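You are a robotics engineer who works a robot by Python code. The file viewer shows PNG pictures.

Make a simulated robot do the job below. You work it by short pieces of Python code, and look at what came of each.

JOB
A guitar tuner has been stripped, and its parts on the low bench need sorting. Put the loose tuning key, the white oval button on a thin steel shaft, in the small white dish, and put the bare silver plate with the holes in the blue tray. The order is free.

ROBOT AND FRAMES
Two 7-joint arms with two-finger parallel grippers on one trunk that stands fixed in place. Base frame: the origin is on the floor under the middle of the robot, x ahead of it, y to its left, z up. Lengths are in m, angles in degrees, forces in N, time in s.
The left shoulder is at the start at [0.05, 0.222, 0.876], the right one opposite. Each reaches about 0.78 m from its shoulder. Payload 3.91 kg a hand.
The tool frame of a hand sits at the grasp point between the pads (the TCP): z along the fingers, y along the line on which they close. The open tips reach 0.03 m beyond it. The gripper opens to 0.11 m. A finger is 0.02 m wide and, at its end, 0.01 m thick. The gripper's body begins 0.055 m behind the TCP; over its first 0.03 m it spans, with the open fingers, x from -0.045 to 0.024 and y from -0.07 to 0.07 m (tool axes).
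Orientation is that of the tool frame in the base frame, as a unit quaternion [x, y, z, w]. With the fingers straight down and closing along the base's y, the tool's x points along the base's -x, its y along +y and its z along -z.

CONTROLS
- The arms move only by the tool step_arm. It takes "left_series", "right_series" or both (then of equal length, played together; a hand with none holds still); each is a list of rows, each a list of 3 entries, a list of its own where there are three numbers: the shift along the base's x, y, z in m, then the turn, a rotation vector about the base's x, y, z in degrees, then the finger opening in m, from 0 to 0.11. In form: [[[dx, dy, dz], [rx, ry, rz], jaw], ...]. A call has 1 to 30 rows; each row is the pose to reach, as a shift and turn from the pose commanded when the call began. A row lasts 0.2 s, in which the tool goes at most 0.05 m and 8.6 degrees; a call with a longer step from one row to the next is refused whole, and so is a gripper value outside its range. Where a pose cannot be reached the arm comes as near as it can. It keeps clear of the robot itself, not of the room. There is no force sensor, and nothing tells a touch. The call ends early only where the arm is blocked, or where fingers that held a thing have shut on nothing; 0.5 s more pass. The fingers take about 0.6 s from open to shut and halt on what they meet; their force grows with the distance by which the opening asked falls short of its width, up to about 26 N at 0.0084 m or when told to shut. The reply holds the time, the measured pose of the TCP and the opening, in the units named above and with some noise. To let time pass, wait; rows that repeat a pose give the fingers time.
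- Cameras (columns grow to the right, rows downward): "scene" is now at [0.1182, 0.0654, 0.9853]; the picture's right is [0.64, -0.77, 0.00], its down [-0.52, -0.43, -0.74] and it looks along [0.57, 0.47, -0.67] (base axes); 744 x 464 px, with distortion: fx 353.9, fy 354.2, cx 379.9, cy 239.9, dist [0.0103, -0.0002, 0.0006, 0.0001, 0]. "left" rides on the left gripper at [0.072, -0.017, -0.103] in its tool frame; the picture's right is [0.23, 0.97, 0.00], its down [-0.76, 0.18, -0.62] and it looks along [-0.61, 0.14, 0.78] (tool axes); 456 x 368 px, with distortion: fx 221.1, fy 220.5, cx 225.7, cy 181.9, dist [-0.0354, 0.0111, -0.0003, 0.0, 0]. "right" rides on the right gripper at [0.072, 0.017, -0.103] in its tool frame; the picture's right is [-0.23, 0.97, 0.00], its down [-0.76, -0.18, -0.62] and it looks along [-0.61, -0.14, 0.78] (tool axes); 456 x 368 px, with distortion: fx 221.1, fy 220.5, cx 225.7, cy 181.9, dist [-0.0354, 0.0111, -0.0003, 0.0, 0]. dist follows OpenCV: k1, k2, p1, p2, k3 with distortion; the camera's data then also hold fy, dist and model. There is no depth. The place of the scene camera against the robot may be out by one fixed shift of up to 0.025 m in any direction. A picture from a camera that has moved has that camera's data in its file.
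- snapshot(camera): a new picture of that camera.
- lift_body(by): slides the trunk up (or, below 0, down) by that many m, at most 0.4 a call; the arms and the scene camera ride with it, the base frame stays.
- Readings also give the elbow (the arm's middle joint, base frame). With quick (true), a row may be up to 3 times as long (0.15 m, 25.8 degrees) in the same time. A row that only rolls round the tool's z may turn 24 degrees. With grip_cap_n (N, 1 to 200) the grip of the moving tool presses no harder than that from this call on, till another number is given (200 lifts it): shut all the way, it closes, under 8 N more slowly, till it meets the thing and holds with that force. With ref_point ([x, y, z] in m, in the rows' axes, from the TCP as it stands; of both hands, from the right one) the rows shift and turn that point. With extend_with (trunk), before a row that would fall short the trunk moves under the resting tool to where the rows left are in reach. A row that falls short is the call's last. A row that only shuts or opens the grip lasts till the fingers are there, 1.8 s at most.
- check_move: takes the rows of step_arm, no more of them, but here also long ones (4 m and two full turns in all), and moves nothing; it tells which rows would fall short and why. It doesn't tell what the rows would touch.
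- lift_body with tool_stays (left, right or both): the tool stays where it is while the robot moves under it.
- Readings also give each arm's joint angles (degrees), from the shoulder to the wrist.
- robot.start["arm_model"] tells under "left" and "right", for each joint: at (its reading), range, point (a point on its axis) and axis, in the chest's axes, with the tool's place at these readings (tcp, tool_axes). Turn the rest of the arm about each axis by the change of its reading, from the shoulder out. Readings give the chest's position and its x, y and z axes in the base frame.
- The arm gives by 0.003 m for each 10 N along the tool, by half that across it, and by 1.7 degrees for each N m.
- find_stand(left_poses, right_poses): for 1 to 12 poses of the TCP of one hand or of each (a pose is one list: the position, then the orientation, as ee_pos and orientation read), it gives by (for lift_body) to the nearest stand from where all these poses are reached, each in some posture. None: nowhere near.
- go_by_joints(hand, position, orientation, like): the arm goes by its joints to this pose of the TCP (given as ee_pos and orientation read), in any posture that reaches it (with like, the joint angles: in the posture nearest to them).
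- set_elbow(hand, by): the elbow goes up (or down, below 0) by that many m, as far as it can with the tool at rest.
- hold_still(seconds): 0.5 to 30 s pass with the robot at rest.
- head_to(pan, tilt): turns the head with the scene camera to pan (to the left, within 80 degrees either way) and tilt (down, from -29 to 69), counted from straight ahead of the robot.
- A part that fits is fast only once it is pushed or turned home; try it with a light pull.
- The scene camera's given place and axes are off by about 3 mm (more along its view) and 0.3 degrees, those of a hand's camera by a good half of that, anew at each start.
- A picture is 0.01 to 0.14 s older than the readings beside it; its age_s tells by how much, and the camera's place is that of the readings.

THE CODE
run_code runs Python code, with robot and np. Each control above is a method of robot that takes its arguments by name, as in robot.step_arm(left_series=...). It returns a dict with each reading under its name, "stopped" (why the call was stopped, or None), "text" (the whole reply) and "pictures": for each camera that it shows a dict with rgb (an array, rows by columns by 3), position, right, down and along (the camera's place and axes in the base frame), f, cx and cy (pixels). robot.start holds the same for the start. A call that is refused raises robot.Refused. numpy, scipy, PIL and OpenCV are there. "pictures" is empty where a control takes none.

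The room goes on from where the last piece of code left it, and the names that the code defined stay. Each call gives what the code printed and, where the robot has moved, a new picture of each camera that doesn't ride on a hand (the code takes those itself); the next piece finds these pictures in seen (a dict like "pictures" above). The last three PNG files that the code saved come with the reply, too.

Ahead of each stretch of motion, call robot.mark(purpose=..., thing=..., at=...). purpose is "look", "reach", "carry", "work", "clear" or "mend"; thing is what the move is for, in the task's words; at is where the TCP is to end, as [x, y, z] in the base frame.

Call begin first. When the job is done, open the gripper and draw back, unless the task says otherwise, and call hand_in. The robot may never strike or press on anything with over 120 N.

Request:
begin()

```text
The code runs in /workdir/runs/start0.
t: 0.0
left_ee_pos: [0.2416, 0.3766, 0.7738]
left_orientation: [-0.001, 1.0, 0.0, 0.0]
left_finger_gap: 0.1099
left_joint angles: [48.6, 112.7, -35.6, 134.9, 111.2, -90.0, 29.4]
left_elbow: [-0.0204, 0.5014, 0.9595]
right_ee_pos: [0.3367, 0.0545, 0.831]
right_orientation: [0.0, 1.0, 0.001, 0.0]
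right_finger_gap: 0.1099
right_joint angles: [107.4, 5.1, -80.2, 95.3, -71.5, 99.1, -86.8]
right_elbow: [0.3359, -0.2275, 0.9681]
trunk travel left (down, up): [-0.118, 0.365]
chest position: [-0.0005, 0.0004, 0.8767]
chest axes: [[1.0, 0.0, 0.0], [0.0, 1.0, 0.0], [0.0, 0.0, 1.0]]
head pan, tilt: [39.9, 42.3]
at 0 s; pictures: scene
```

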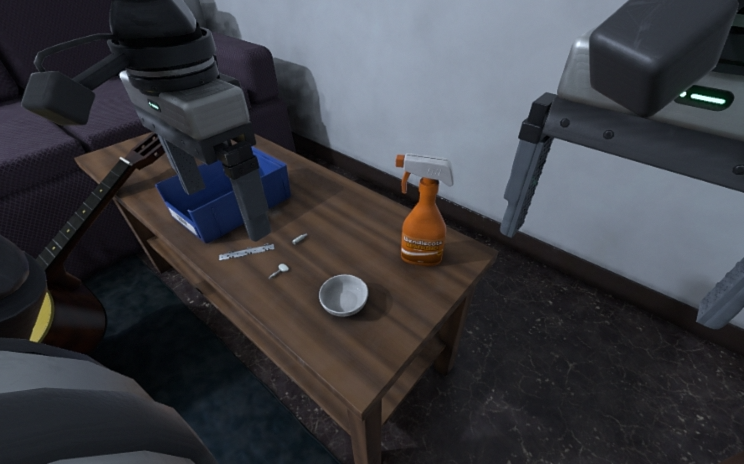

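```python
from PIL import Image
import cv2
print(robot.start.keys())
print(robot.start['arm_model'])
P={}
for c in ['scene','left','right']:
    r=robot.snapshot(camera=c)
    p=r['pictures'][c]; P[c]=p
    print(c,{k:v for k,v in p.items() if k!='rgb'})
def sv(p,name,box=None,s=2):
    im=Image.fromarray(p['rgb'])
    if box: im=im.crop(box)
    im=im.resize((int(im.width*s),int(im.height*s)),Image.BICUBIC); im.save(name)
sv(P['scene'],'a.png',(140,130,400,330),5)
sv(P['left'],'b.png',None,2.5)
sv(P['right'],'c.png')
```

```text
dict_keys(['stopped', 'text', 't', 'left_ee_pos', 'left_orientation', 'left_finger_gap', 'left_joint angles', 'left_elbow', 'right_ee_pos', 'right_orientation', 'right_finger_gap', 'right_joint angles', 'right_elbow', 'trunk travel left (down, up)', 'chest position', 'chest axes', 'head pan, tilt', 'pictures', 'arm_model'])
{'left': {'at': [48.61, 112.74, -35.57, 134.85, 111.19, -90.05, 29.41], 'range': [[-66.0, 170.0], [-23.0, 147.0], [-147.0, 147.0], [2.0, 144.0], [-164.0, 164.0], [-115.0, 115.0], [-172.0, 172.0]], 'point': [[0.05, 0.1578, 0.0], [0.05, 0.2222, 0.0], [0.0241, 0.3046, 0.0228], [-0.0175, 0.5012, 0.0812], [0.0719, 0.4722, 0.0885], [0.2425, 0.376, 0.0886], [0.2425, 0.376, 0.0336]], 'axis': [[0.0, -1.0, 0.0], [0.6612, 0.0, 0.7502], [0.2901, -0.9222, -0.2556], [0.1781, 0.3145, -0.9324], [-0.8712, 0.491, -0.0008], [-0.491, -0.8712, 0.0], [0.0, 0.0, 1.0]], 'slides': [False, False, False, False, False, False, False], 'tcp': [0.2425, 0.376, -0.1014], 'tool_axes': [[-1.0, 0.0, 0.0], [0.0, 1.0, 0.0], [0.0, 0.0, -1.0]]}, 'right': {'at': [107.4, 5.1, -80.25, 95.3, -71.47, 99.11, -86.78], 'range': [[-66.0, 170.0], [-23.0, 147.0], [-147.0, 147.0], [2.0, 144.0], [-164.0, 164.0], [-115.0, 115.0], [-172.0, 172.0]], 'point': [[0.05, -0.1578, 0.0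], [0.05, -0.2222, 0.0], [0.1349, -0.2302, 0.0266], [0.3335, -0.229, 0.0924], [0.3474, -0.1382, 0.1134], [0.3367, 0.0549, 0.1446], [0.3367, 0.0549, 0.0896]], 'axis': [[0.0, -1.0, 0.0], [0.299, 0.0, -0.9542], [0.9505, -0.0889, 0.2979], [-0.3091, -0.1688, 0.9359], [-0.055, 0.9857, 0.1595], [-0.9984, -0.0557, -0.0001], [0.0001, 0.0012, -1.0]], 'slides': [False, False, False, False, False, False, False], 'tcp': [0.3367, 0.0551, -0.0454], 'tool_axes': [[-1.0, 0.0004, -0.0001], [0.0004, 1.0, 0.0012], [0.0001, 0.0012, -1.0]]}}
scene {'position': array([0.1182, 0.0654, 0.9853]), 'right': array([ 0.6416, -0.767 ,  0.    ]), 'down': array([-0.516 , -0.4316, -0.7399]), 'along': array([ 0.5675,  0.4747, -0.6727]), 'f': 353.9, 'cx': 379.9, 'cy': 239.9, 'fy': 354.2, 'dist': array([ 0.0103, -0.0002,  0.0006,  0.0001,  0.    ]), 'model': 'radial', 'age_s': 0.052}
left {'position': array([0.1715, 0.3589, 0.8775]), 'right': array([-2.264e-01,  9.740e-01,  7.000e-04]), 'down': array([0.7609, 0.1764, 0.6244]), 'along': array([ 0.6081,  0.1419, -0.7811]), 'f': 221.1, 'cx': 225.7, 'cy': 181.9, 'fy': 220.5, 'dist': array([-0.0354,  0.0111, -0.0003,  0.    ,  0.    ]), 'model': 'radial', 'age_s': 0.039}
right {'position': array([0.2661, 0.0712, 0.9333]), 'right': array([0.2283, 0.9735, 0.001 ]), 'down': array([ 0.7623, -0.1794,  0.6219]), 'along': array([ 0.6057, -0.1412, -0.7831]), 'f': 221.1, 'cx': 225.7, 'cy': 181.9, 'fy': 220.5, 'dist': array([-0.0354,  0.0111, -0.0003,  0.    ,  0.    ]), 'model': 'radial', 'age_s': 0.032}
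at 0 s; pictures: a.png, b.png, c.png
```

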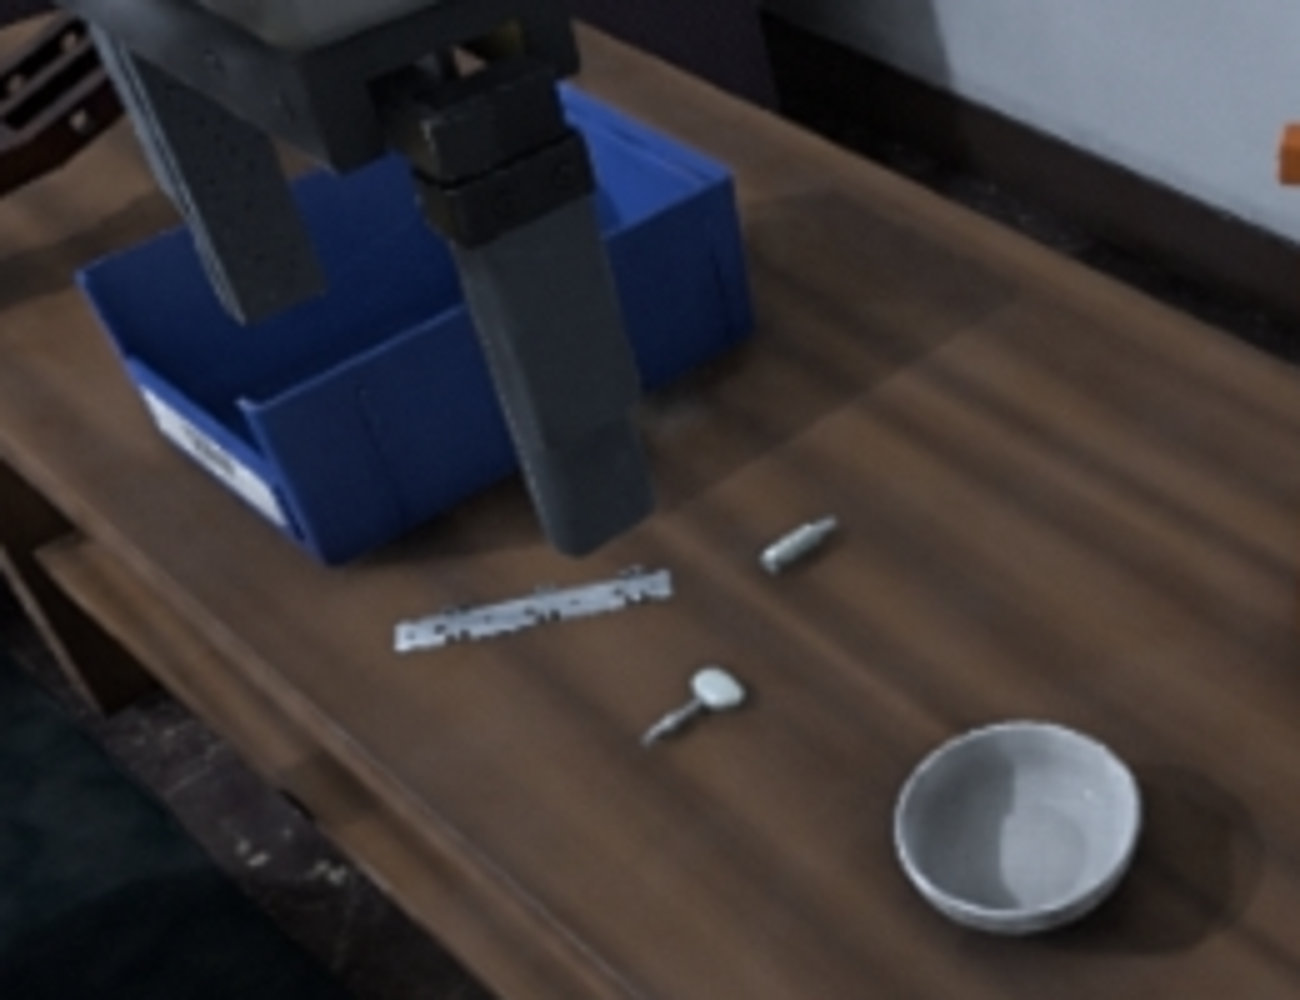

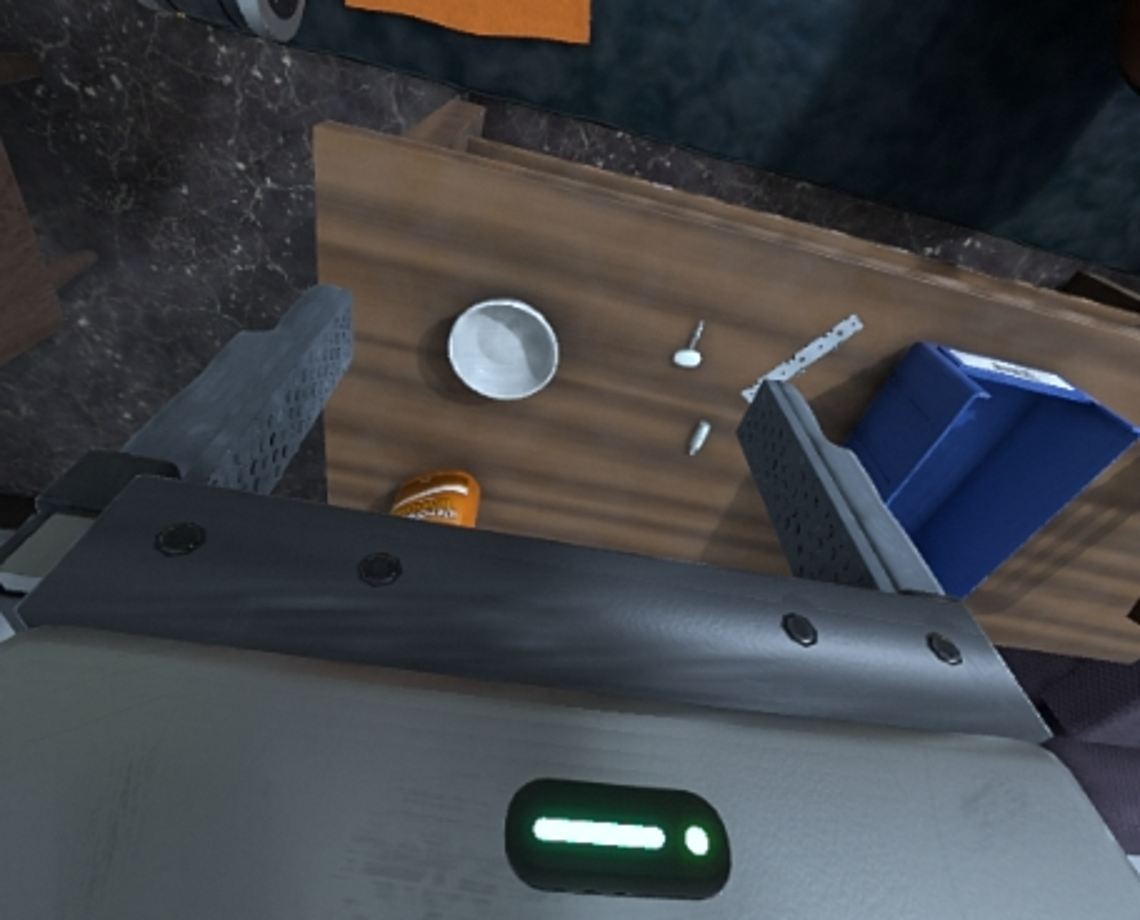

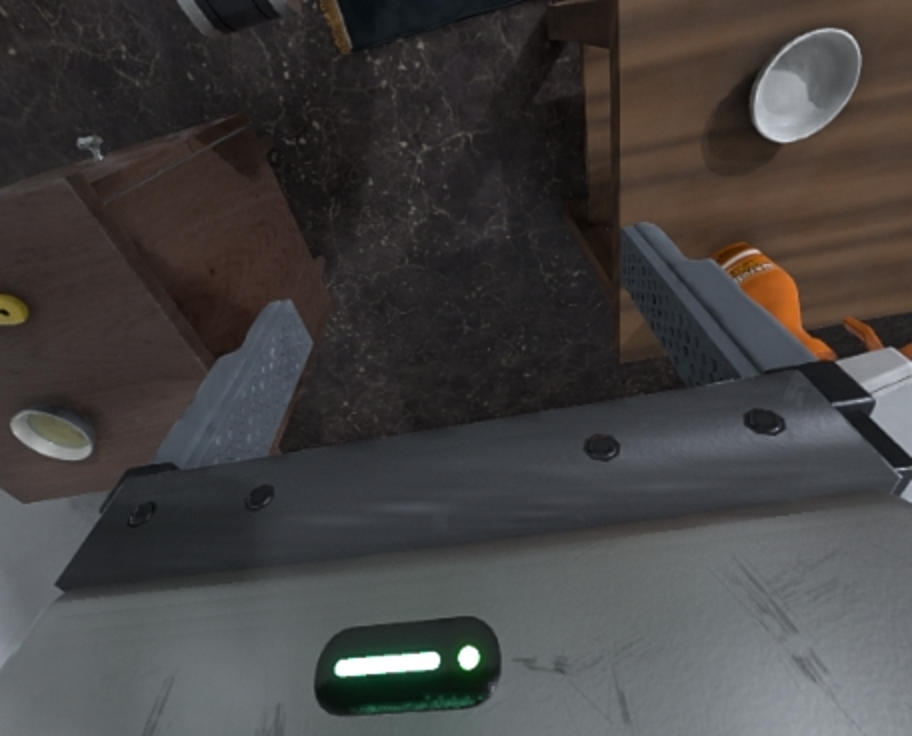

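```python
from scipy.spatial.transform import Rotation as Rot
def K(p): return np.array([[p['f'],0,p['cx']],[0,p['fy'],p['cy']],[0,0,1]])
def Rc(p):
    M=np.array([p['right'],p['down'],p['along']]).T
    u,s,v=np.linalg.svd(M); return u@v
def ray(p,uv):
    n=cv2.undistortPoints(np.array([[uv]],float),K(p),np.array(p['dist']))[0,0]
    d=Rc(p)@np.array([n[0],n[1],1]); return np.array(p['position']),d/np.linalg.norm(d)
def proj(p,X):
    X=np.atleast_2d(X); c=(X-p['position'])@Rc(p)
    return cv2.projectPoints(c,np.zeros(3),np.zeros(3),K(p),np.array(p['dist']))[0][:,0]
def onz(p,uv,z):
    o,d=ray(p,uv); return o+d*(z-o[2])/d[2]
def tri(*obs):
    A=np.zeros((3,3));b=np.zeros(3);rs=[ray(p,uv) for p,uv in obs]
    for o,d in rs:
        M=np.eye(3)-np.outer(d,d);A+=M;b+=M@o
    X=np.linalg.solve(A,b)
    return X,[np.linalg.norm(np.cross(X-o,d)) for o,d in rs]
np.set_printoptions(precision=4,suppress=True)
S=lambda x,y:(140+(x+.5)/5-.5,130+(y+.5)/5-.5)
L=lambda x,y:((x+.5)/2.5-.5,(y+.5)/2.5-.5)
for n,a,b in [('button',S(717,688),L(687,357)),('tip',S(645,742),L(702,321)),('plate near',S(396,637),L(858,319)),('post',S(768,565),L(705,424)),('post2',S(835,521),L(692,453)),('dish',S(1018,818),L(503,349)),('tray corner bottom',S(330,565),L(919,342)),('tray top near',S(245,402),L(987,395)),('tray top near2',S(80,273),L(1137,434)),('bench corner',(361,410),L(315,126))]:
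    print(n,tri((P['scene'],a),(P['left'],b)))
print(tri((P['left'],L(503,349)),(P['right'],(403,42.5))))
sv(P['left'],'b.png',(250,110,370,200),10)
sv(P['scene'],'a.png',None,2)
```

```text
button (array([0.3499, 0.4959, 0.5025]), [np.float64(0.0012118558074194446), np.float64(0.0012118558074193935)])
tip (array([0.3184, 0.4963, 0.5011]), [np.float64(0.00029604571794905973), np.float64(0.0002960457179488681)])
plate near (array([0.2858, 0.599 , 0.5144]), [np.float64(0.0005188174308970643), np.float64(0.0005188174308971337)])
post (array([0.4053, 0.5329, 0.5035]), [np.float64(0.001380491890331205), np.float64(0.001380491890331155)])
post2 (array([0.4421, 0.5365, 0.4985]), [np.float64(0.0027678328999580257), np.float64(0.0027678328999581852)])
dish (array([0.3695, 0.3582, 0.515 ]), [np.float64(0.002319287242973938), np.float64(0.002319287242973933)])
tray corner bottom (array([0.2899, 0.6496, 0.5184]), [np.float64(0.0006871539714474562), np.float64(0.0006871539714475846)])
tray top near (array([0.2825, 0.6393, 0.6064]), [np.float64(0.0002772598881620458), np.float64(0.00027725988816198896)])
tray top near2 (array([0.271 , 0.7065, 0.638 ]), [np.float64(0.0008240755257916301), np.float64(0.0008240755257918199)])
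bench corner (array([0.258 , 0.2174, 0.4803]), [np.float64(0.0009748378655279834), np.float64(0.0009748378655280421)])
(array([0.3771, 0.3581, 0.4954]), [np.float64(0.0003897080913210596), np.float64(0.00038970809132111804)])
at 0 s; pictures: b.png, a.png
```

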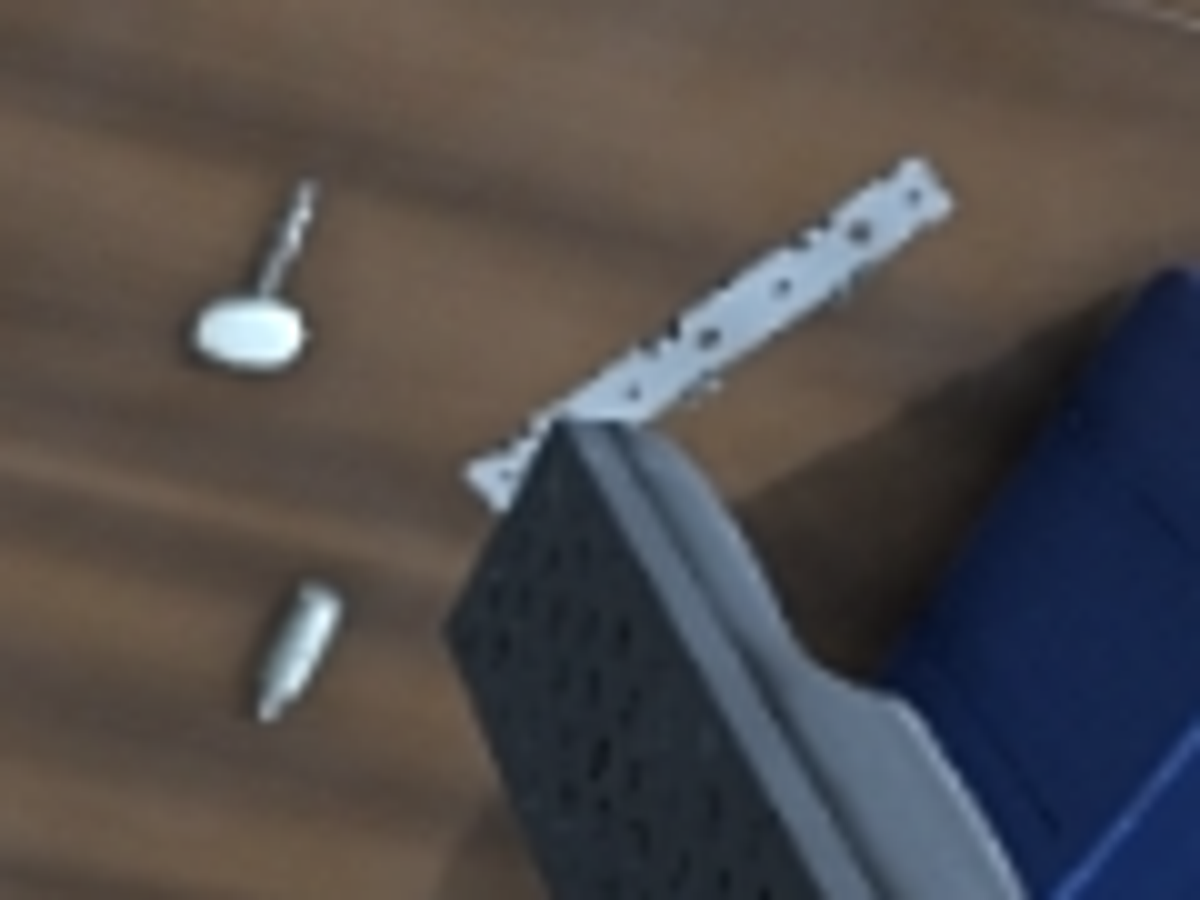

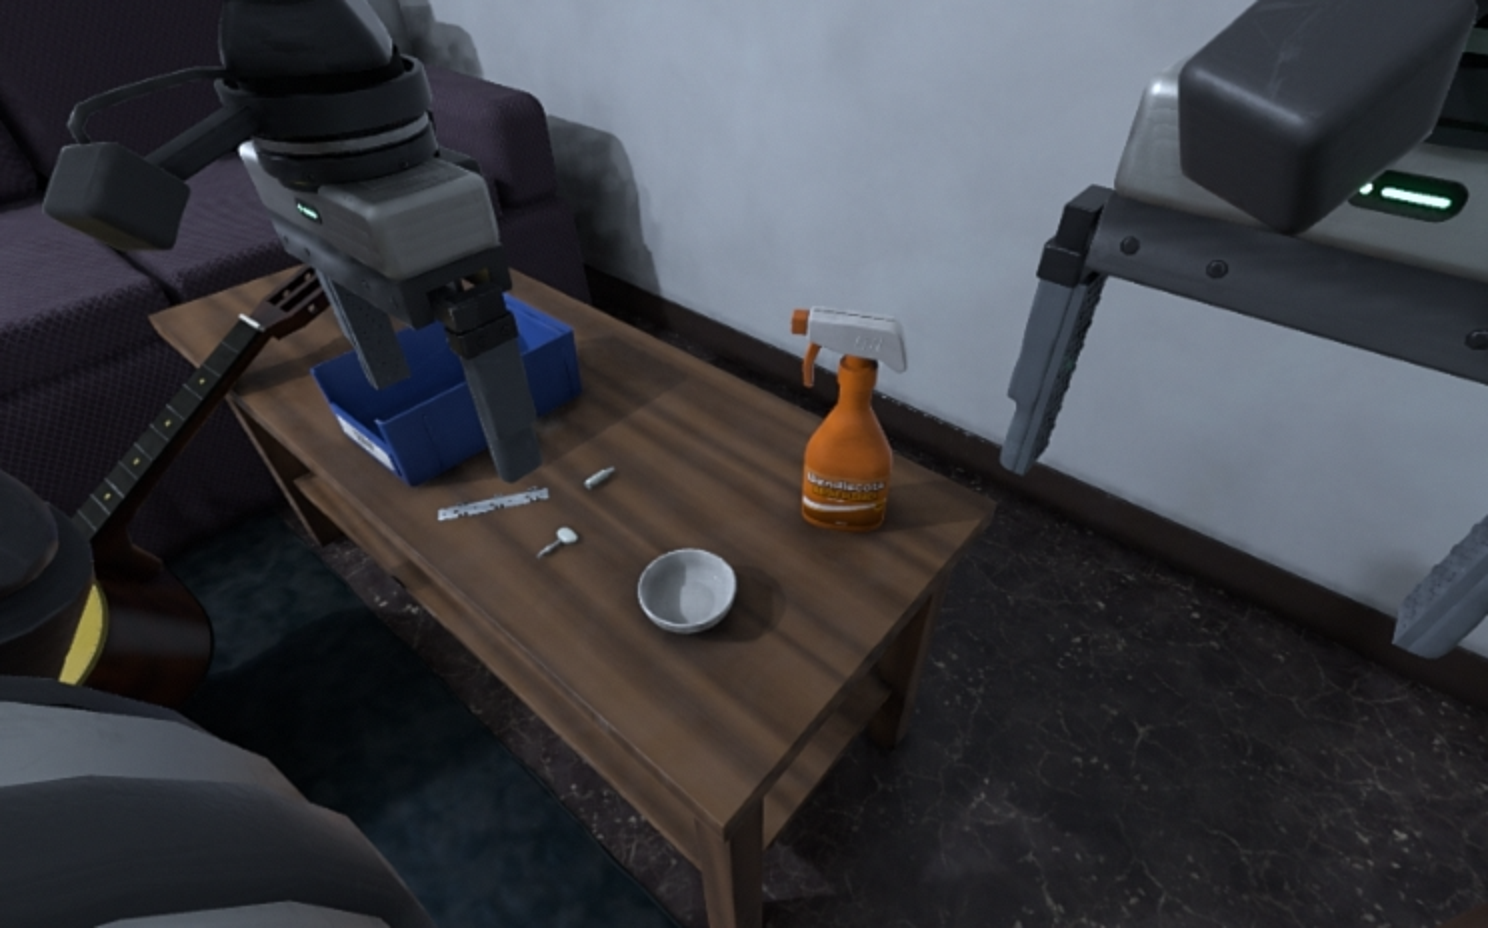

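```python
from scipy.optimize import least_squares
pairs=[('button',S(717,688),L(687,357),.005),('tip',S(645,742),L(702,321),.002),('plate near',S(396,637),L(858,319),.001),('post',S(768,565),L(705,424),.005),('post2',S(835,521),L(692,453),.005),('tray corner bottom',S(330,565),L(919,342),0),('bench corner',(362,411),L(315,126),0)]
def res(x):
    ps=dict(P['scene']);ps['position']=P['scene']['position']+x[:3]
    r=[]
    for n,a,b,h in pairs:
        r+=list(proj(ps,onz(P['left'],b,x[3]+h))[0]-a)
    X=x[4:7]
    r+=list(proj(ps,X)[0]-S(1018,818))+list(proj(P['left'],X)[0]-L(503,349))+list(proj(P['right'],X)[0]-(403,42.5))
    r+=list(x[:3]/0.02)
    return np.array(r)
s=least_squares(res,[0,0,0,.46,.37,.36,.5]);print(s.x,s.fun)
shift=s.x[:3];zb=s.x[3]
ps=dict(P['scene']);ps['position']=P['scene']['position']+shift
for n,a,b,h in pairs: print(n,onz(P['left'],b,zb+h))
print('plate far',onz(ps,S(671,585),zb))
for n,a,b in [('tray top near',S(245,402),L(987,395)),('tray top near2',S(80,273),L(1137,434))]: print(n,tri((ps,a),(P['left'],b)))
print('tray far bottom',onz(ps,S(752,333),zb))
print('bottle',onz(ps,(422,252),zb))
print('finger tips',proj(ps,[[.2416,.3766-.06,.7438],[.2416,.3766+.06,.7438],[.3367,.0545+.06,.801],[.3367,.0545-.06,.801]])*2)
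```

```text
[ 0.0042 -0.0029 -0.0156  0.4667  0.3772  0.3578  0.4962] [ 0.1651 -0.0739  1.0079 -0.6276  0.6554  0.1301  0.7575 -0.8026 -0.4063
 -0.4702  0.567  -0.2622 -1.672   1.1481 -0.2875  0.3829 -0.1937  0.031
  0.2351  0.389   0.2092 -0.1445 -0.779 ]
button [0.3632 0.507  0.4717]
tip [0.3315 0.5082 0.4687]
plate near [0.3011 0.63   0.4677]
post [0.4235 0.5473 0.4717]
post2 [0.4576 0.5481 0.4717]
tray corner bottom [0.3078 0.6916 0.4667]
bench corner [0.2599 0.2127 0.4667]
plate far [0.3902 0.5727 0.4667]
tray top near (array([0.3041, 0.6953, 0.5521]), [np.float64(0.0002648952133942298), np.float64(0.00026489521339430176)])
tray top near2 (array([0.3036, 0.8215, 0.5586]), [np.float64(0.0013686171861452734), np.float64(0.0013686171861453968)])
tray far bottom [0.5275 0.6878 0.4667]
bottle [0.5737 0.3283 0.4667]
finger tips [[ 513.221   471.4563]
 [ 383.784   380.0984]
 [1026.1782  457.4923]
 [1428.1652  633.9532]]
at 0 s; pictures: none, as the robot has not moved
```

```python
R0=Rot.from_quat([0,1,0,0])
def ori(yaw=0,pitch=0,roll=0):
    # pitch>0: fingers point forward (own heading); roll>0: fingers point to the left
    return Rot.from_euler('z',yaw,degrees=True)*Rot.from_euler('x',roll,degrees=True)*Rot.from_euler('y',-pitch,degrees=True)*R0
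def pose(p,R): return list(map(float,p))+list(map(float,R.as_quat()))
print(ori(0,20,10).apply([0,0,1]))
base=[pose([.36,.507,.498],ori()),pose([.38,.358,.51],ori()),pose([.345,.601,.498],ori(-33))]
r=robot.find_stand(left_poses=base);print(r['text'])
for pt,ro in [(0,0),(10,0),(15,0),(20,0),(10,5),(10,10),(15,10),(20,15)]:
    R=ori(0,pt,ro); tip=np.array([.385,.745,.48])
    r=robot.find_stand(left_poses=base+[pose(tip-R.apply([0,0,.03]),R)]);print(pt,ro,r['text'])
b=onz(P['right'],(245/2,117/2),0);print(b)
for z in [.3,.4,.5,.6]: print(z,onz(P['right'],(75/2,178/2),z))
```

```text
[ 0.342   0.1632 -0.9254]
by: -0.1
0 0 by: None
10 0 by: None
15 0 by: None
20 0 by: None
10 5 by: None
10 10 by: None
15 10 by: None
20 15 by: -0.1
[ 0.3187 -0.34    0.    ]
0.3 [ 0.3131 -0.478   0.3   ]
0.4 [ 0.3057 -0.3913  0.4   ]
0.5 [ 0.2983 -0.3046  0.5   ]
0.6 [ 0.2908 -0.2178  0.6   ]
at 0 s; pictures: scene
```

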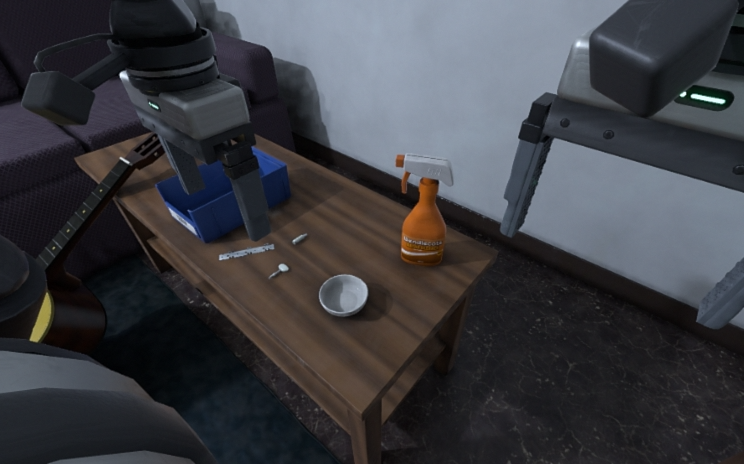

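```python
p0=np.array(robot.start['left_ee_pos'])
sh=np.array([.05,.222,.8767])
for D in [.54,.55,.56,.57,.58]:
    d=np.array([.27,.48,-.08]);d/=np.linalg.norm(d)
    R=ori(0,20,10);t=sh+D*d+R.apply([0,0,.19])
    r=robot.check_move(left_series=[[list(t-p0),list((R*R0.inv()).as_rotvec(degrees=True)),.03]])
    print(D,r['text'])
sv(P['left'],'b.png',(320,120,456,256),8)
sv(P['scene'],'a.png',(145,135,305,255),8)
```

```text
0.54 every row is in reach
0.55 every row is in reach
0.56 every row is in reach
0.57 every row is in reach
0.58 every row is in reach
at 0 s; pictures: scene, b.png, a.png
```

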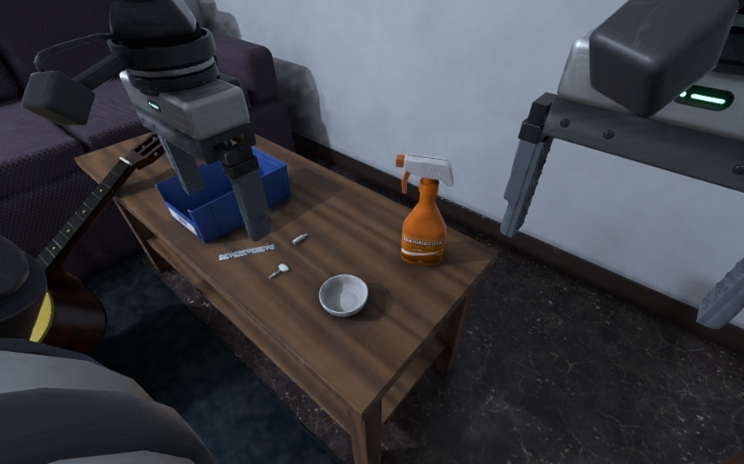

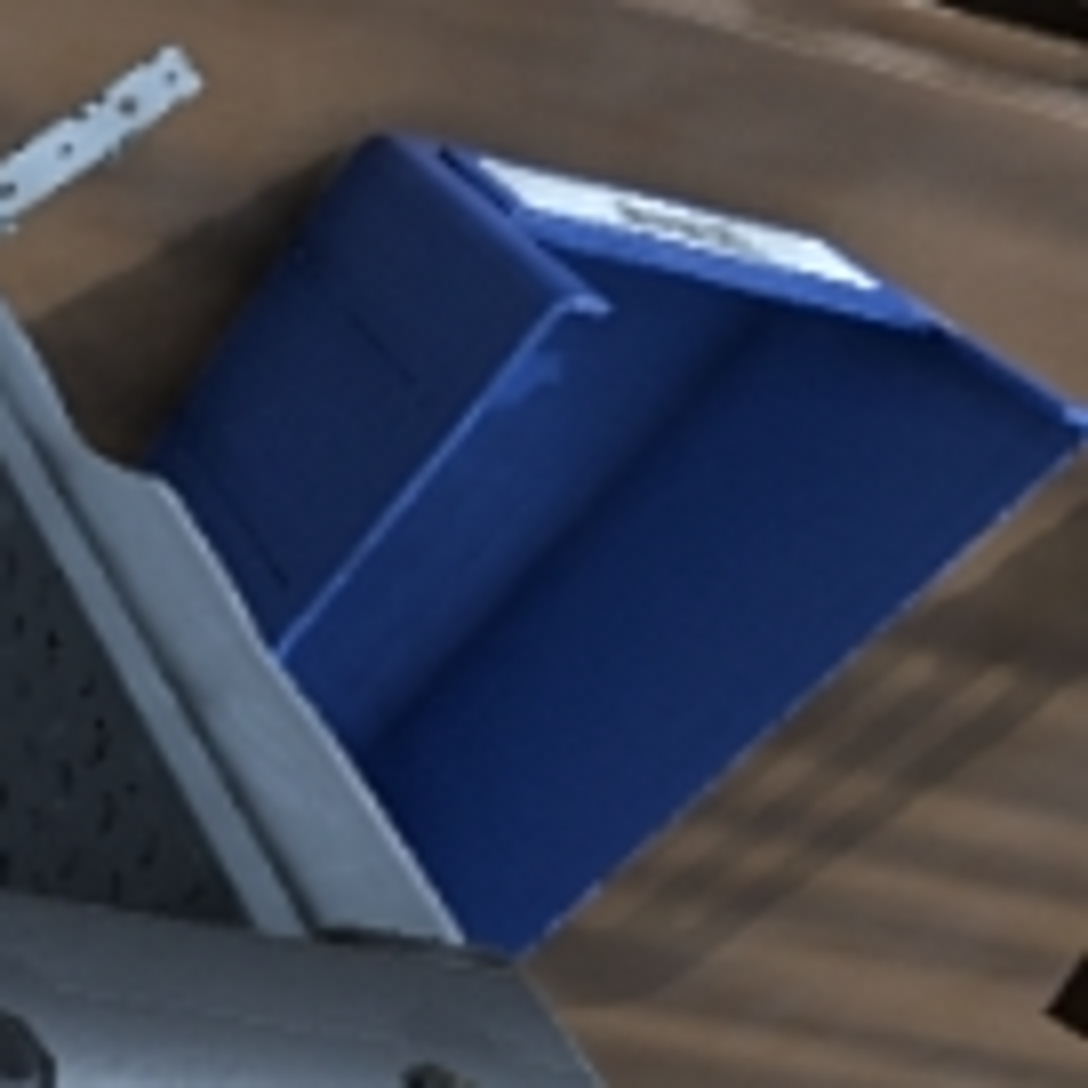

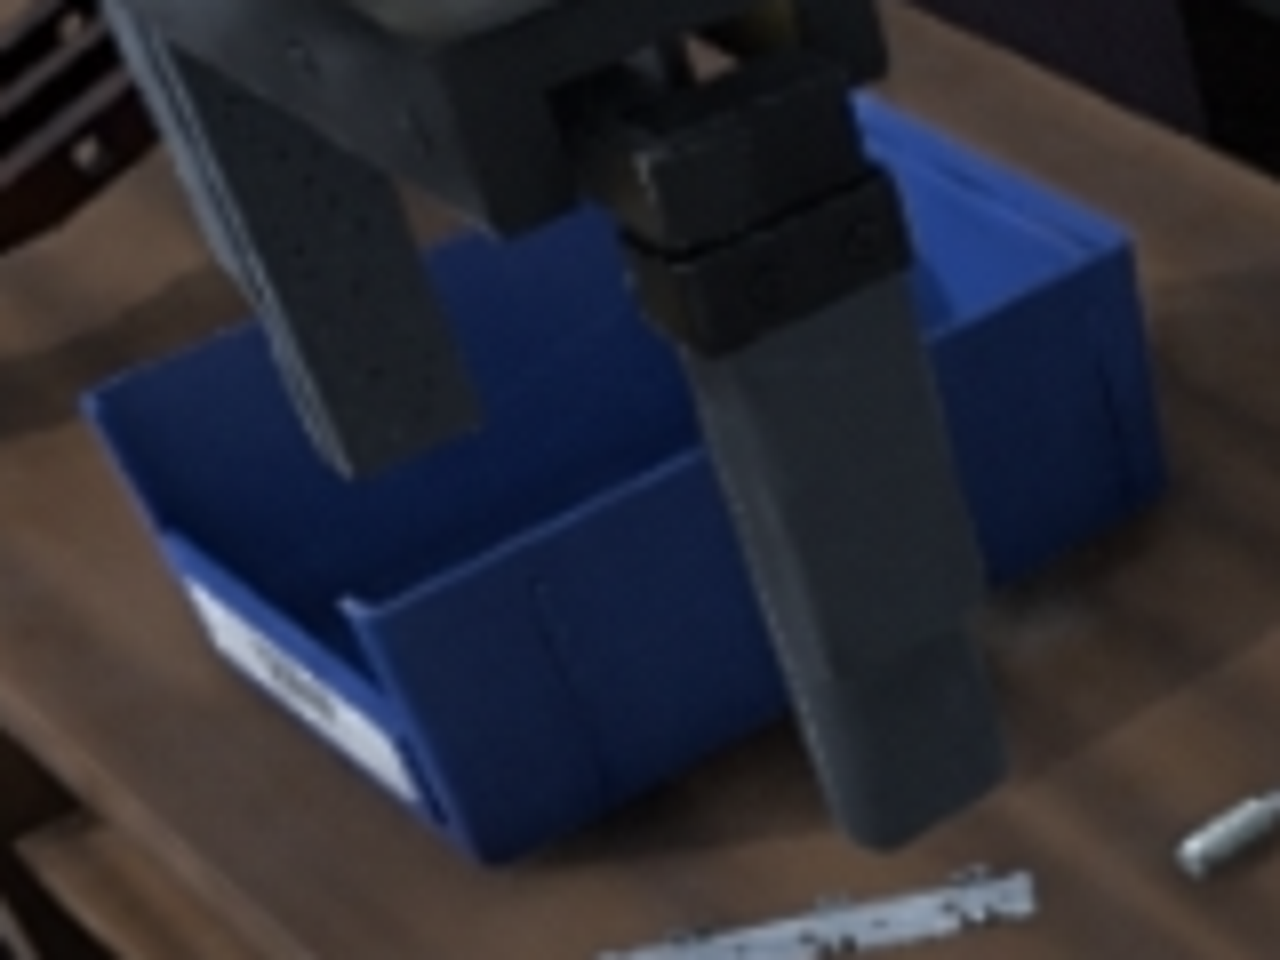

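```python
from scipy.spatial.transform import Slerp
from scipy.interpolate import PchipInterpolator
def state(n=3):
    rs=[robot.snapshot(camera='left') for _ in range(n)]
    if 'left_ee_pos' not in rs[0]: rs=[last]
    return np.mean([r['left_ee_pos'] for r in rs],0),Rot.from_quat([r['left_orientation'] for r in rs]).mean()
def snap(c='left',n=4):
    ps_=[robot.snapshot(camera=c)['pictures'][c] for _ in range(n)]
    p=dict(ps_[-1]);p['rgb']=np.mean([q['rgb'] for q in ps_],0).round().astype(np.uint8)
    for k in ['position','right','down','along']: p[k]=np.mean([q[k] for q in ps_],0)
    return p
def plan(wps,j0,step=.03,astep=6,start=None,nmin=2):
    p,R=start or state()
    Ps=np.array([p]+[w[0] for w in wps]);Rs=[R]+[w[1] for w in wps];J=[j0]+[w[2] for w in wps]
    V=np.array([(q*R.inv()).as_rotvec(degrees=True) for q in Rs])
    d=np.maximum(np.maximum(np.linalg.norm(np.diff(Ps,axis=0),axis=1)/step,np.linalg.norm(np.diff(V,axis=0),axis=1)/astep),1e-3)
    s=np.r_[0,np.cumsum(d)];n=min(30,max(nmin,int(np.ceil(s[-1]*1.25))))
    u=np.arange(1,n+1)/n;u=(.5*u+.5*(3*u*u-2*u**3))*s[-1]
    fp=PchipInterpolator(s,Ps-p);fv=PchipInterpolator(s,V)
    return [[fp(t).tolist(),fv(t).tolist(),float(np.interp(t,s,J))] for t in u]
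def run(rows,**k):
    global last
    last=robot.step_arm(left_series=rows,**k)
    print({k:last[k] for k in ['stopped','t','left_ee_pos','left_orientation','left_finger_gap','left_joint angles','left_elbow','chest position']})
    return last
robot.mark(purpose='reach',thing='loose tuning key',at=[.361,.507,.499])
last=robot.lift_body(by=-0.11);print(last['text'])
rows=plan([([.361,.507,.555],ori(),.045)],.11)
c=robot.check_move(left_series=rows);print(c['text'])
if 'every row' in c['text']:
    run(rows)
    H1=snap();S1=snap('scene');sv(H1,'b.png',None,3)
```

```text
t: 1.9
left_ee_pos: [0.2425, 0.3756, 0.666]
left_orientation: [-0.001, 1.0, 0.0, 0.0]
left_finger_gap: 0.1099
left_joint angles: [48.5, 112.8, -35.4, 134.8, 111.3, -90.1, 29.4]
left_elbow: [-0.0185, 0.5026, 0.8501]
right_ee_pos: [0.3369, 0.0546, 0.7218]
right_orientation: [0.0, 1.0, 0.001, 0.0]
right_finger_gap: 0.1099
right_joint angles: [107.5, 5.1, -80.2, 95.2, -71.4, 99.2, -86.9]
right_elbow: [0.3311, -0.2291, 0.8551]
trunk travel left (down, up): [-0.008, 0.475]
chest position: [-0.0007, 0.0005, 0.7654]
chest axes: [[1.0, 0.0, -0.0001], [0.0, 1.0, 0.0], [0.0001, 0.0, 1.0]]
head pan, tilt: [39.9, 42.3]
every row is in reach
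{'stopped': None, 't': 4.2, 'left_ee_pos': [0.3609, 0.5066, 0.5539], 'left_orientation': [0.001, 1.0, -0.002, 0.0], 'left_finger_gap': 0.045, 'left_joint angles': [38.0, 89.2, -41.5, 95.7, 89.3, -86.5, 6.1], 'left_elbow': [0.0723, 0.5166, 0.7615], 'chest position': [-0.0007, 0.0005, 0.7654]}
at 4 s; pictures: scene, b.png
```

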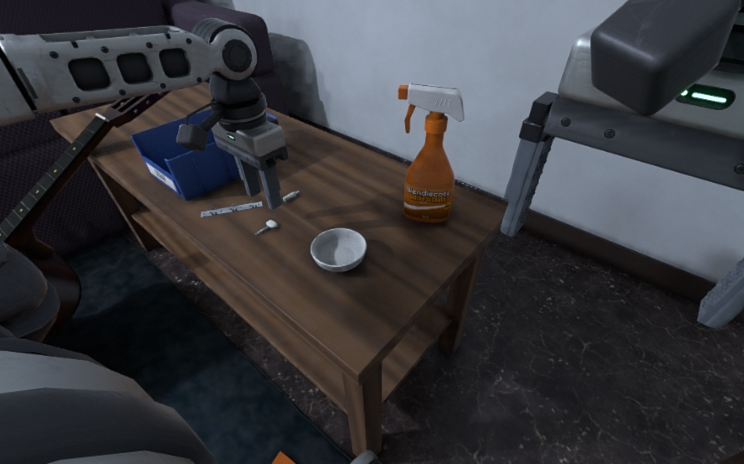

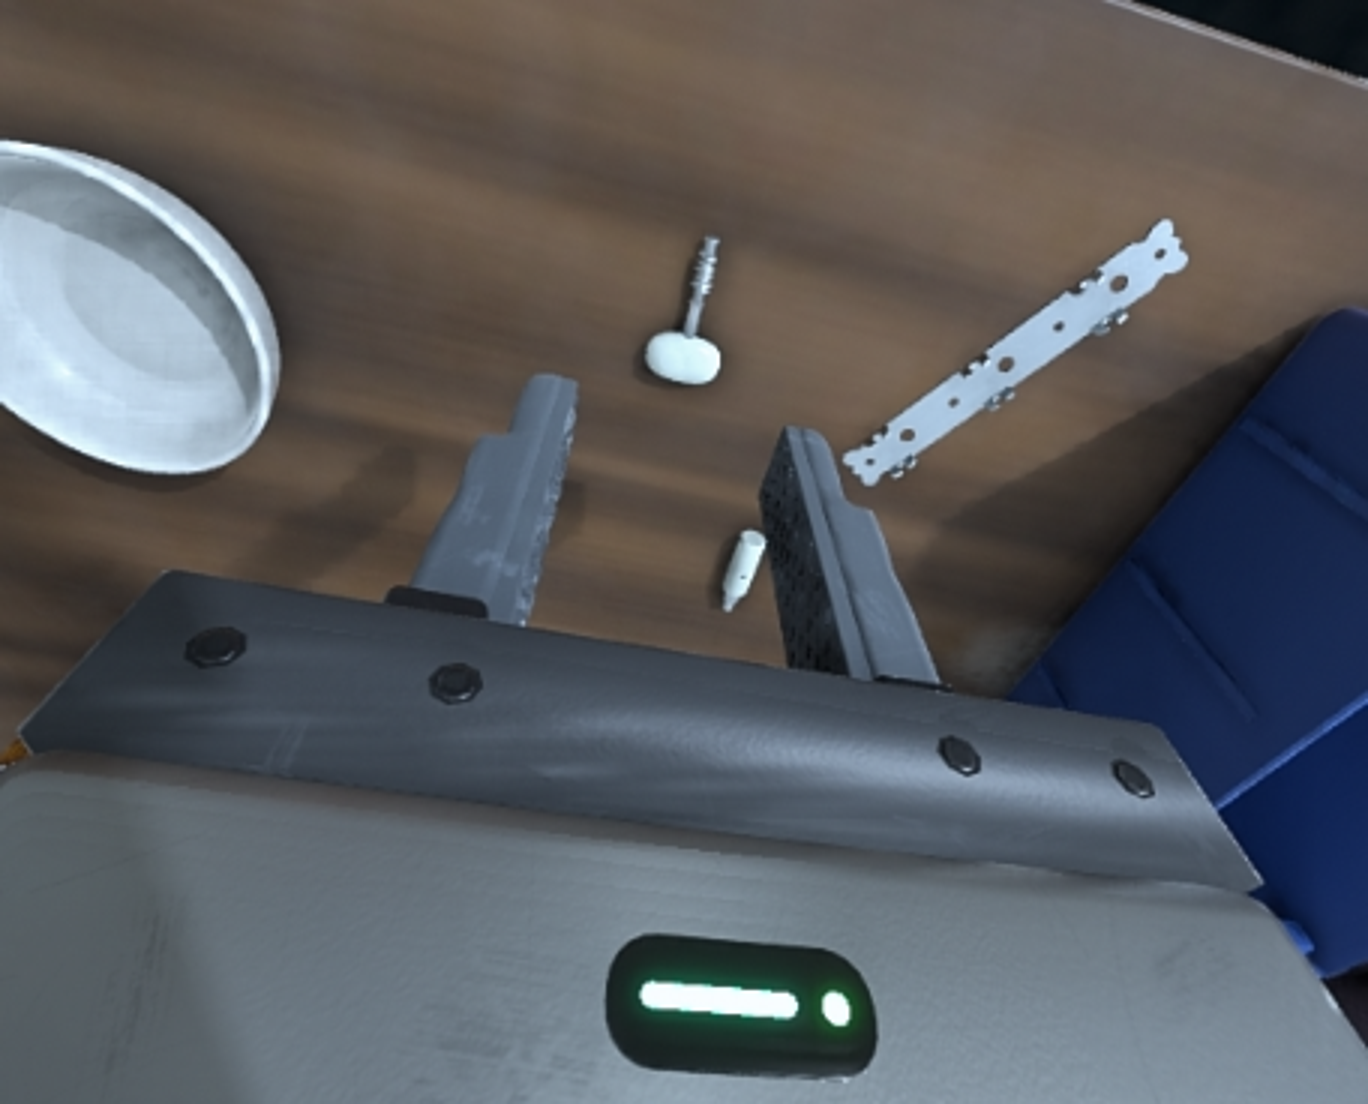

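```python
def U(box,s): return lambda x,y:(box[0]+(x+.5)/s-.5,box[1]+(y+.5)/s-.5)
A=U((250,110),10);B=U((0,0),3);C=U((320,120),8)
M=[('button',A(250,333),B(683,358)),('tip',A(308,184),B(712,238)),('h0',A(913,196),B(1160,254)),('H1',A(860,232),B(1119,283)),('h2',A(783,288),B(1059,326)),('H3',A(709,338),B(1005,364)),('h4',A(633,392),B(953,402)),('h6',A(505,474),B(870,462)),('posttip',A(266,717),B(728,608))]
for n,a,b in M: print(n,tri((P['left'],a),(H1,b)))
print(H1['position'],state())
sv(H1,'b.png',(200,65,270,140),14)
sv(H1,'c.png',(275,65,405,170),10)
sv(S1,'a.png',(190,170,320,250),10)
```

```text
button (array([0.3662, 0.5092, 0.4667]), [np.float64(3.98065754595473e-05), np.float64(3.980657545966639e-05)])
tip (array([0.3321, 0.509 , 0.4658]), [np.float64(0.0003018683101993071), np.float64(0.00030186831019938544)])
h0 (array([0.3072, 0.6312, 0.4633]), [np.float64(0.0001940147570894851), np.float64(0.0001940147570895164)])
H1 (array([0.3168, 0.6245, 0.4639]), [np.float64(0.0002309290639495409), np.float64(0.00023092906394959765)])
h2 (array([0.332 , 0.6152, 0.4637]), [np.float64(1.4977767248523169e-05), np.float64(1.4977767248443829e-05)])
H3 (array([0.3468, 0.6063, 0.4626]), [np.float64(2.6300485801271968e-05), np.float64(2.6300485801326516e-05)])
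h4 (array([0.3608, 0.5943, 0.4668]), [np.float64(8.28718130974506e-05), np.float64(8.28718130973063e-05)])
h6 (array([0.3971, 0.587 , 0.4465]), [np.float64(0.0003427666075291801), np.float64(0.000342766607529352)])
posttip (array([0.4624, 0.5501, 0.4666]), [np.float64(8.082105432283675e-05), np.float64(8.082105432277034e-05)])
[0.2895 0.4912 0.6559] (array([0.3609, 0.5066, 0.5539]), Rotation.from_matrix(array([[-1.   ,  0.002, -0.   ],
                            [ 0.002,  1.   , -0.004],
                            [-0.   , -0.004, -1.   ]])))
at 4 s; pictures: b.png, c.png, a.png
```

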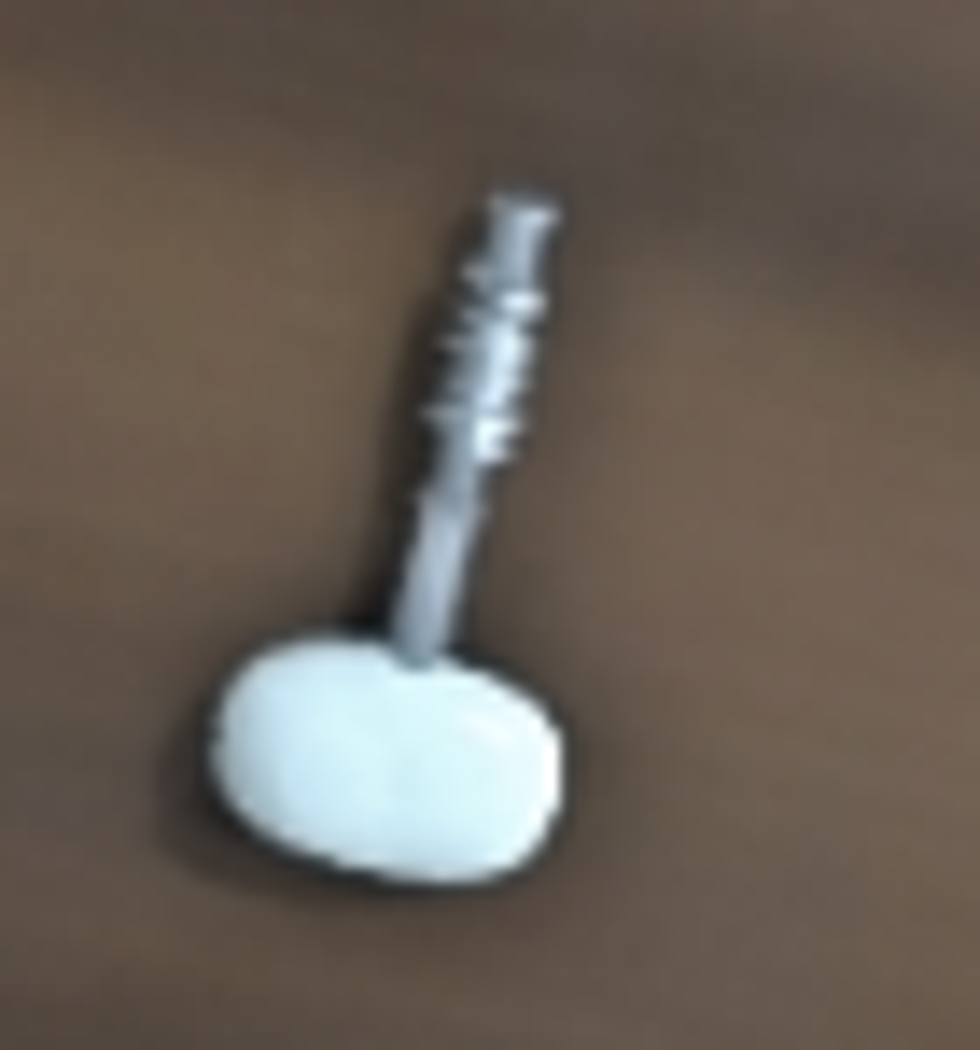

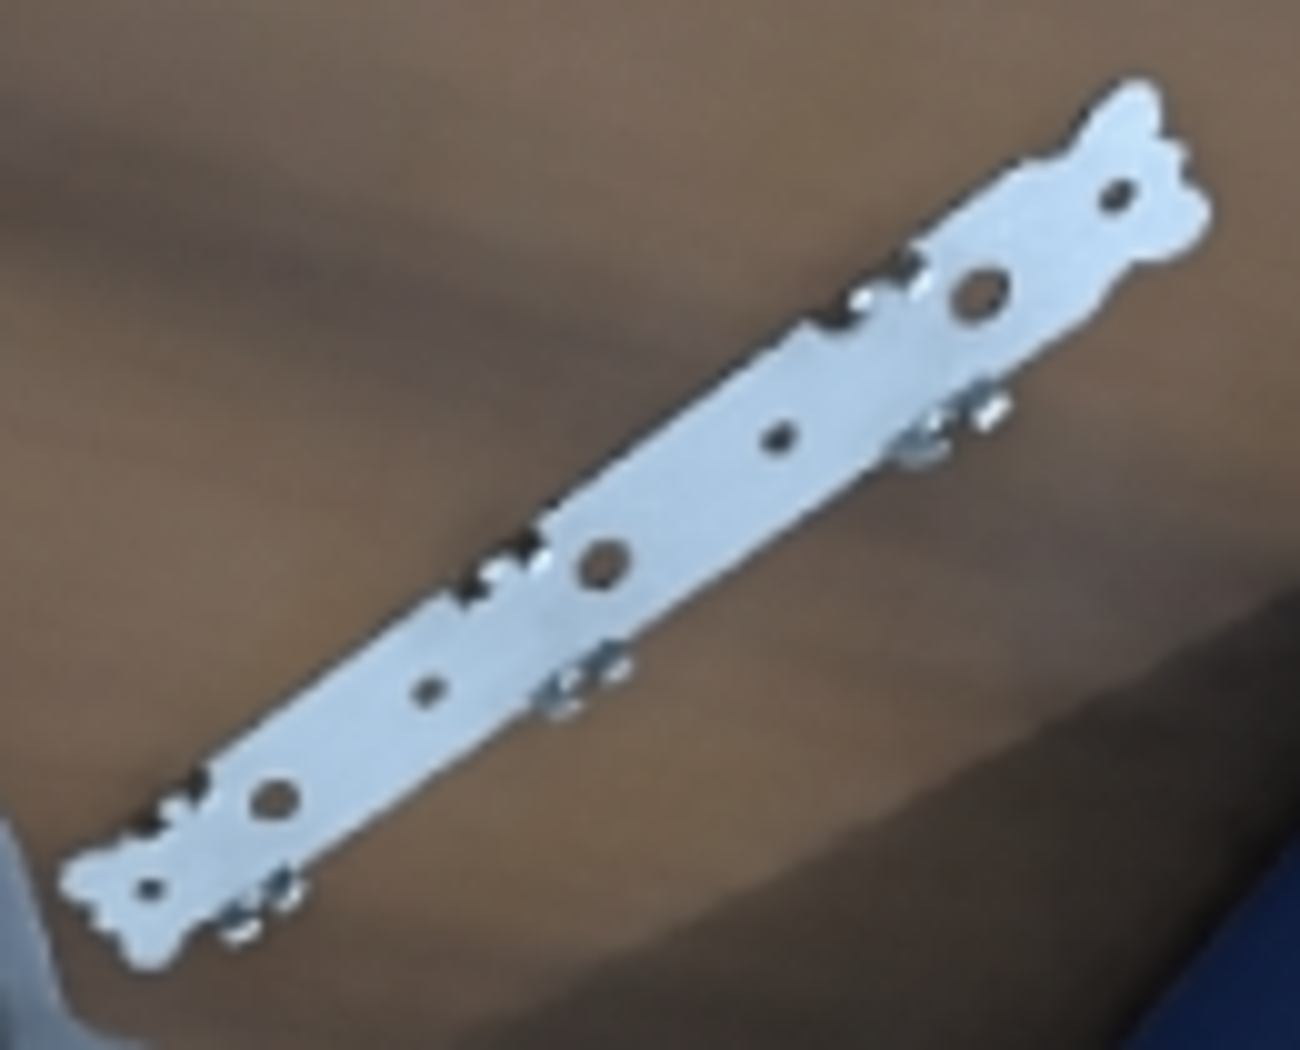

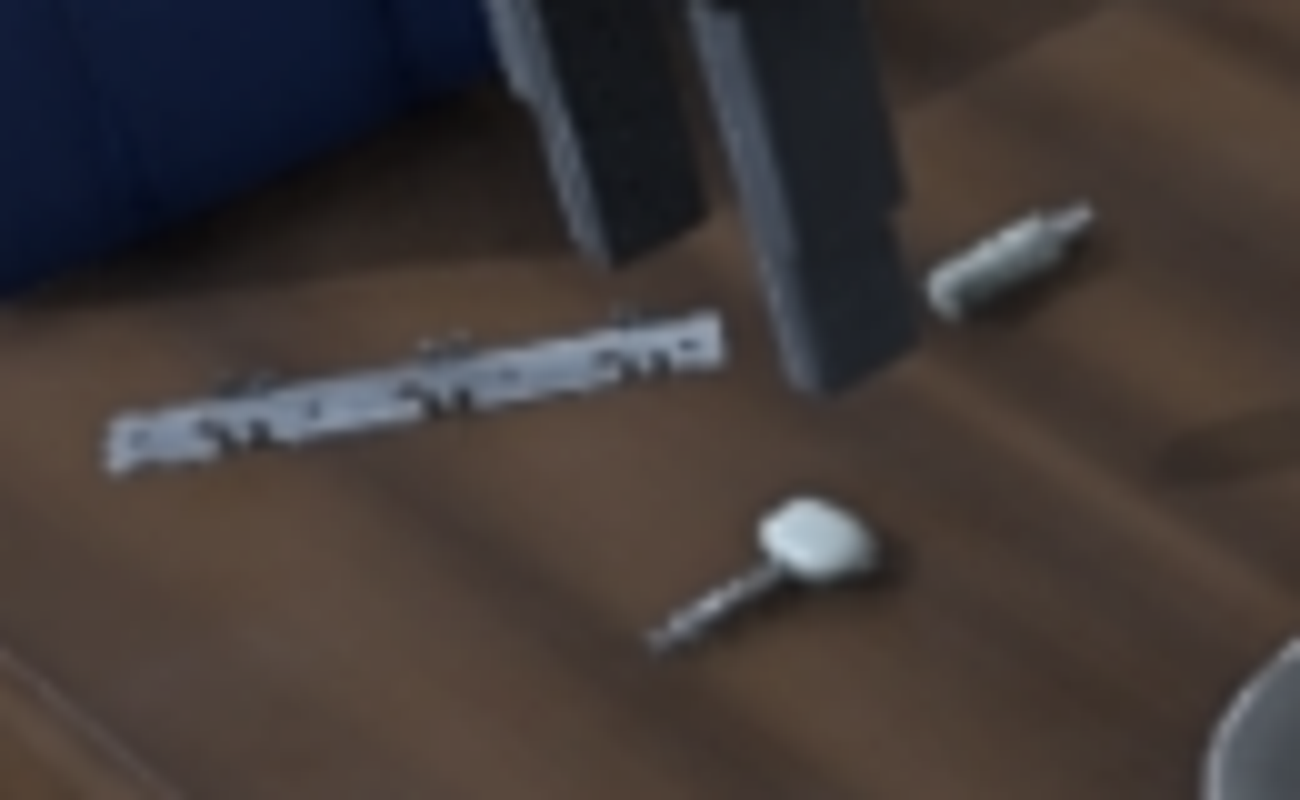

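```python
from PIL import ImageDraw
def ov(p,name,box,s,pts):
    im=Image.fromarray(p['rgb']).crop(box);im=im.resize((im.width*s,im.height*s),Image.BICUBIC);d=ImageDraw.Draw(im)
    for u,v in proj(p,np.array(pts)):
        x=(u-box[0]+.5)*s;y=(v-box[1]+.5)*s;d.ellipse([x-3,y-3,x+3,y+3],fill='red')
    im.save(name)
def tips(p,R,g): return [p+R.apply([x,sy*(g/2+t),.03]) for x in(-.01,.01) for sy in(-1,1) for t in(0,.01)]
p1,R1=state()
ov(H1,'a.png',(150,110,300,200),10,tips(p1,R1,.045))
ov(P['left'],'b.png',(110,100,335,195),7,tips(p0,Rot.from_quat(robot.start['left_orientation']),.1099))
D=U((200,65),14);E=U((275,65),10)
for n,uv in [('bl',D(212,740)),('br',D(563,780)),('root',D(417,660)),('tip',D(525,200)),('bc',D(390,762))]: print(n,onz(H1,uv,.466))
for n,uv in [('h0',E(1117,196)),('H1',E(980,296)),('h2',E(779,438)),('H3',E(604,565)),('h4',E(429,691)),('H5',E(274,801)),('h6',E(150,888)),('end',E(1182,148)),('end2',E(97,923)),('edge',E(680,412)),('edge2',E(770,542))]: print(n,onz(H1,uv,.4637))
```

```text
bl [0.3676 0.498  0.466 ]
br [0.3651 0.5205 0.466 ]
root [0.3595 0.5095 0.466 ]
tip [0.3316 0.5091 0.466 ]
bc [0.3664 0.5094 0.466 ]
h0 [0.3071 0.631  0.4637]
H1 [0.317  0.6248 0.4637]
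h2 [0.3321 0.615  0.4637]
H3 [0.3465 0.6059 0.4637]
h4 [0.3618 0.5962 0.4637]
H5 [0.3762 0.5869 0.4637]
h6 [0.3883 0.5789 0.4637]
end [0.3026 0.6337 0.4637]
end2 [0.3935 0.5753 0.4637]
edge [0.3321 0.6051 0.4637]
edge2 [0.3409 0.6196 0.4637]
at 4 s; pictures: a.png, b.png
```

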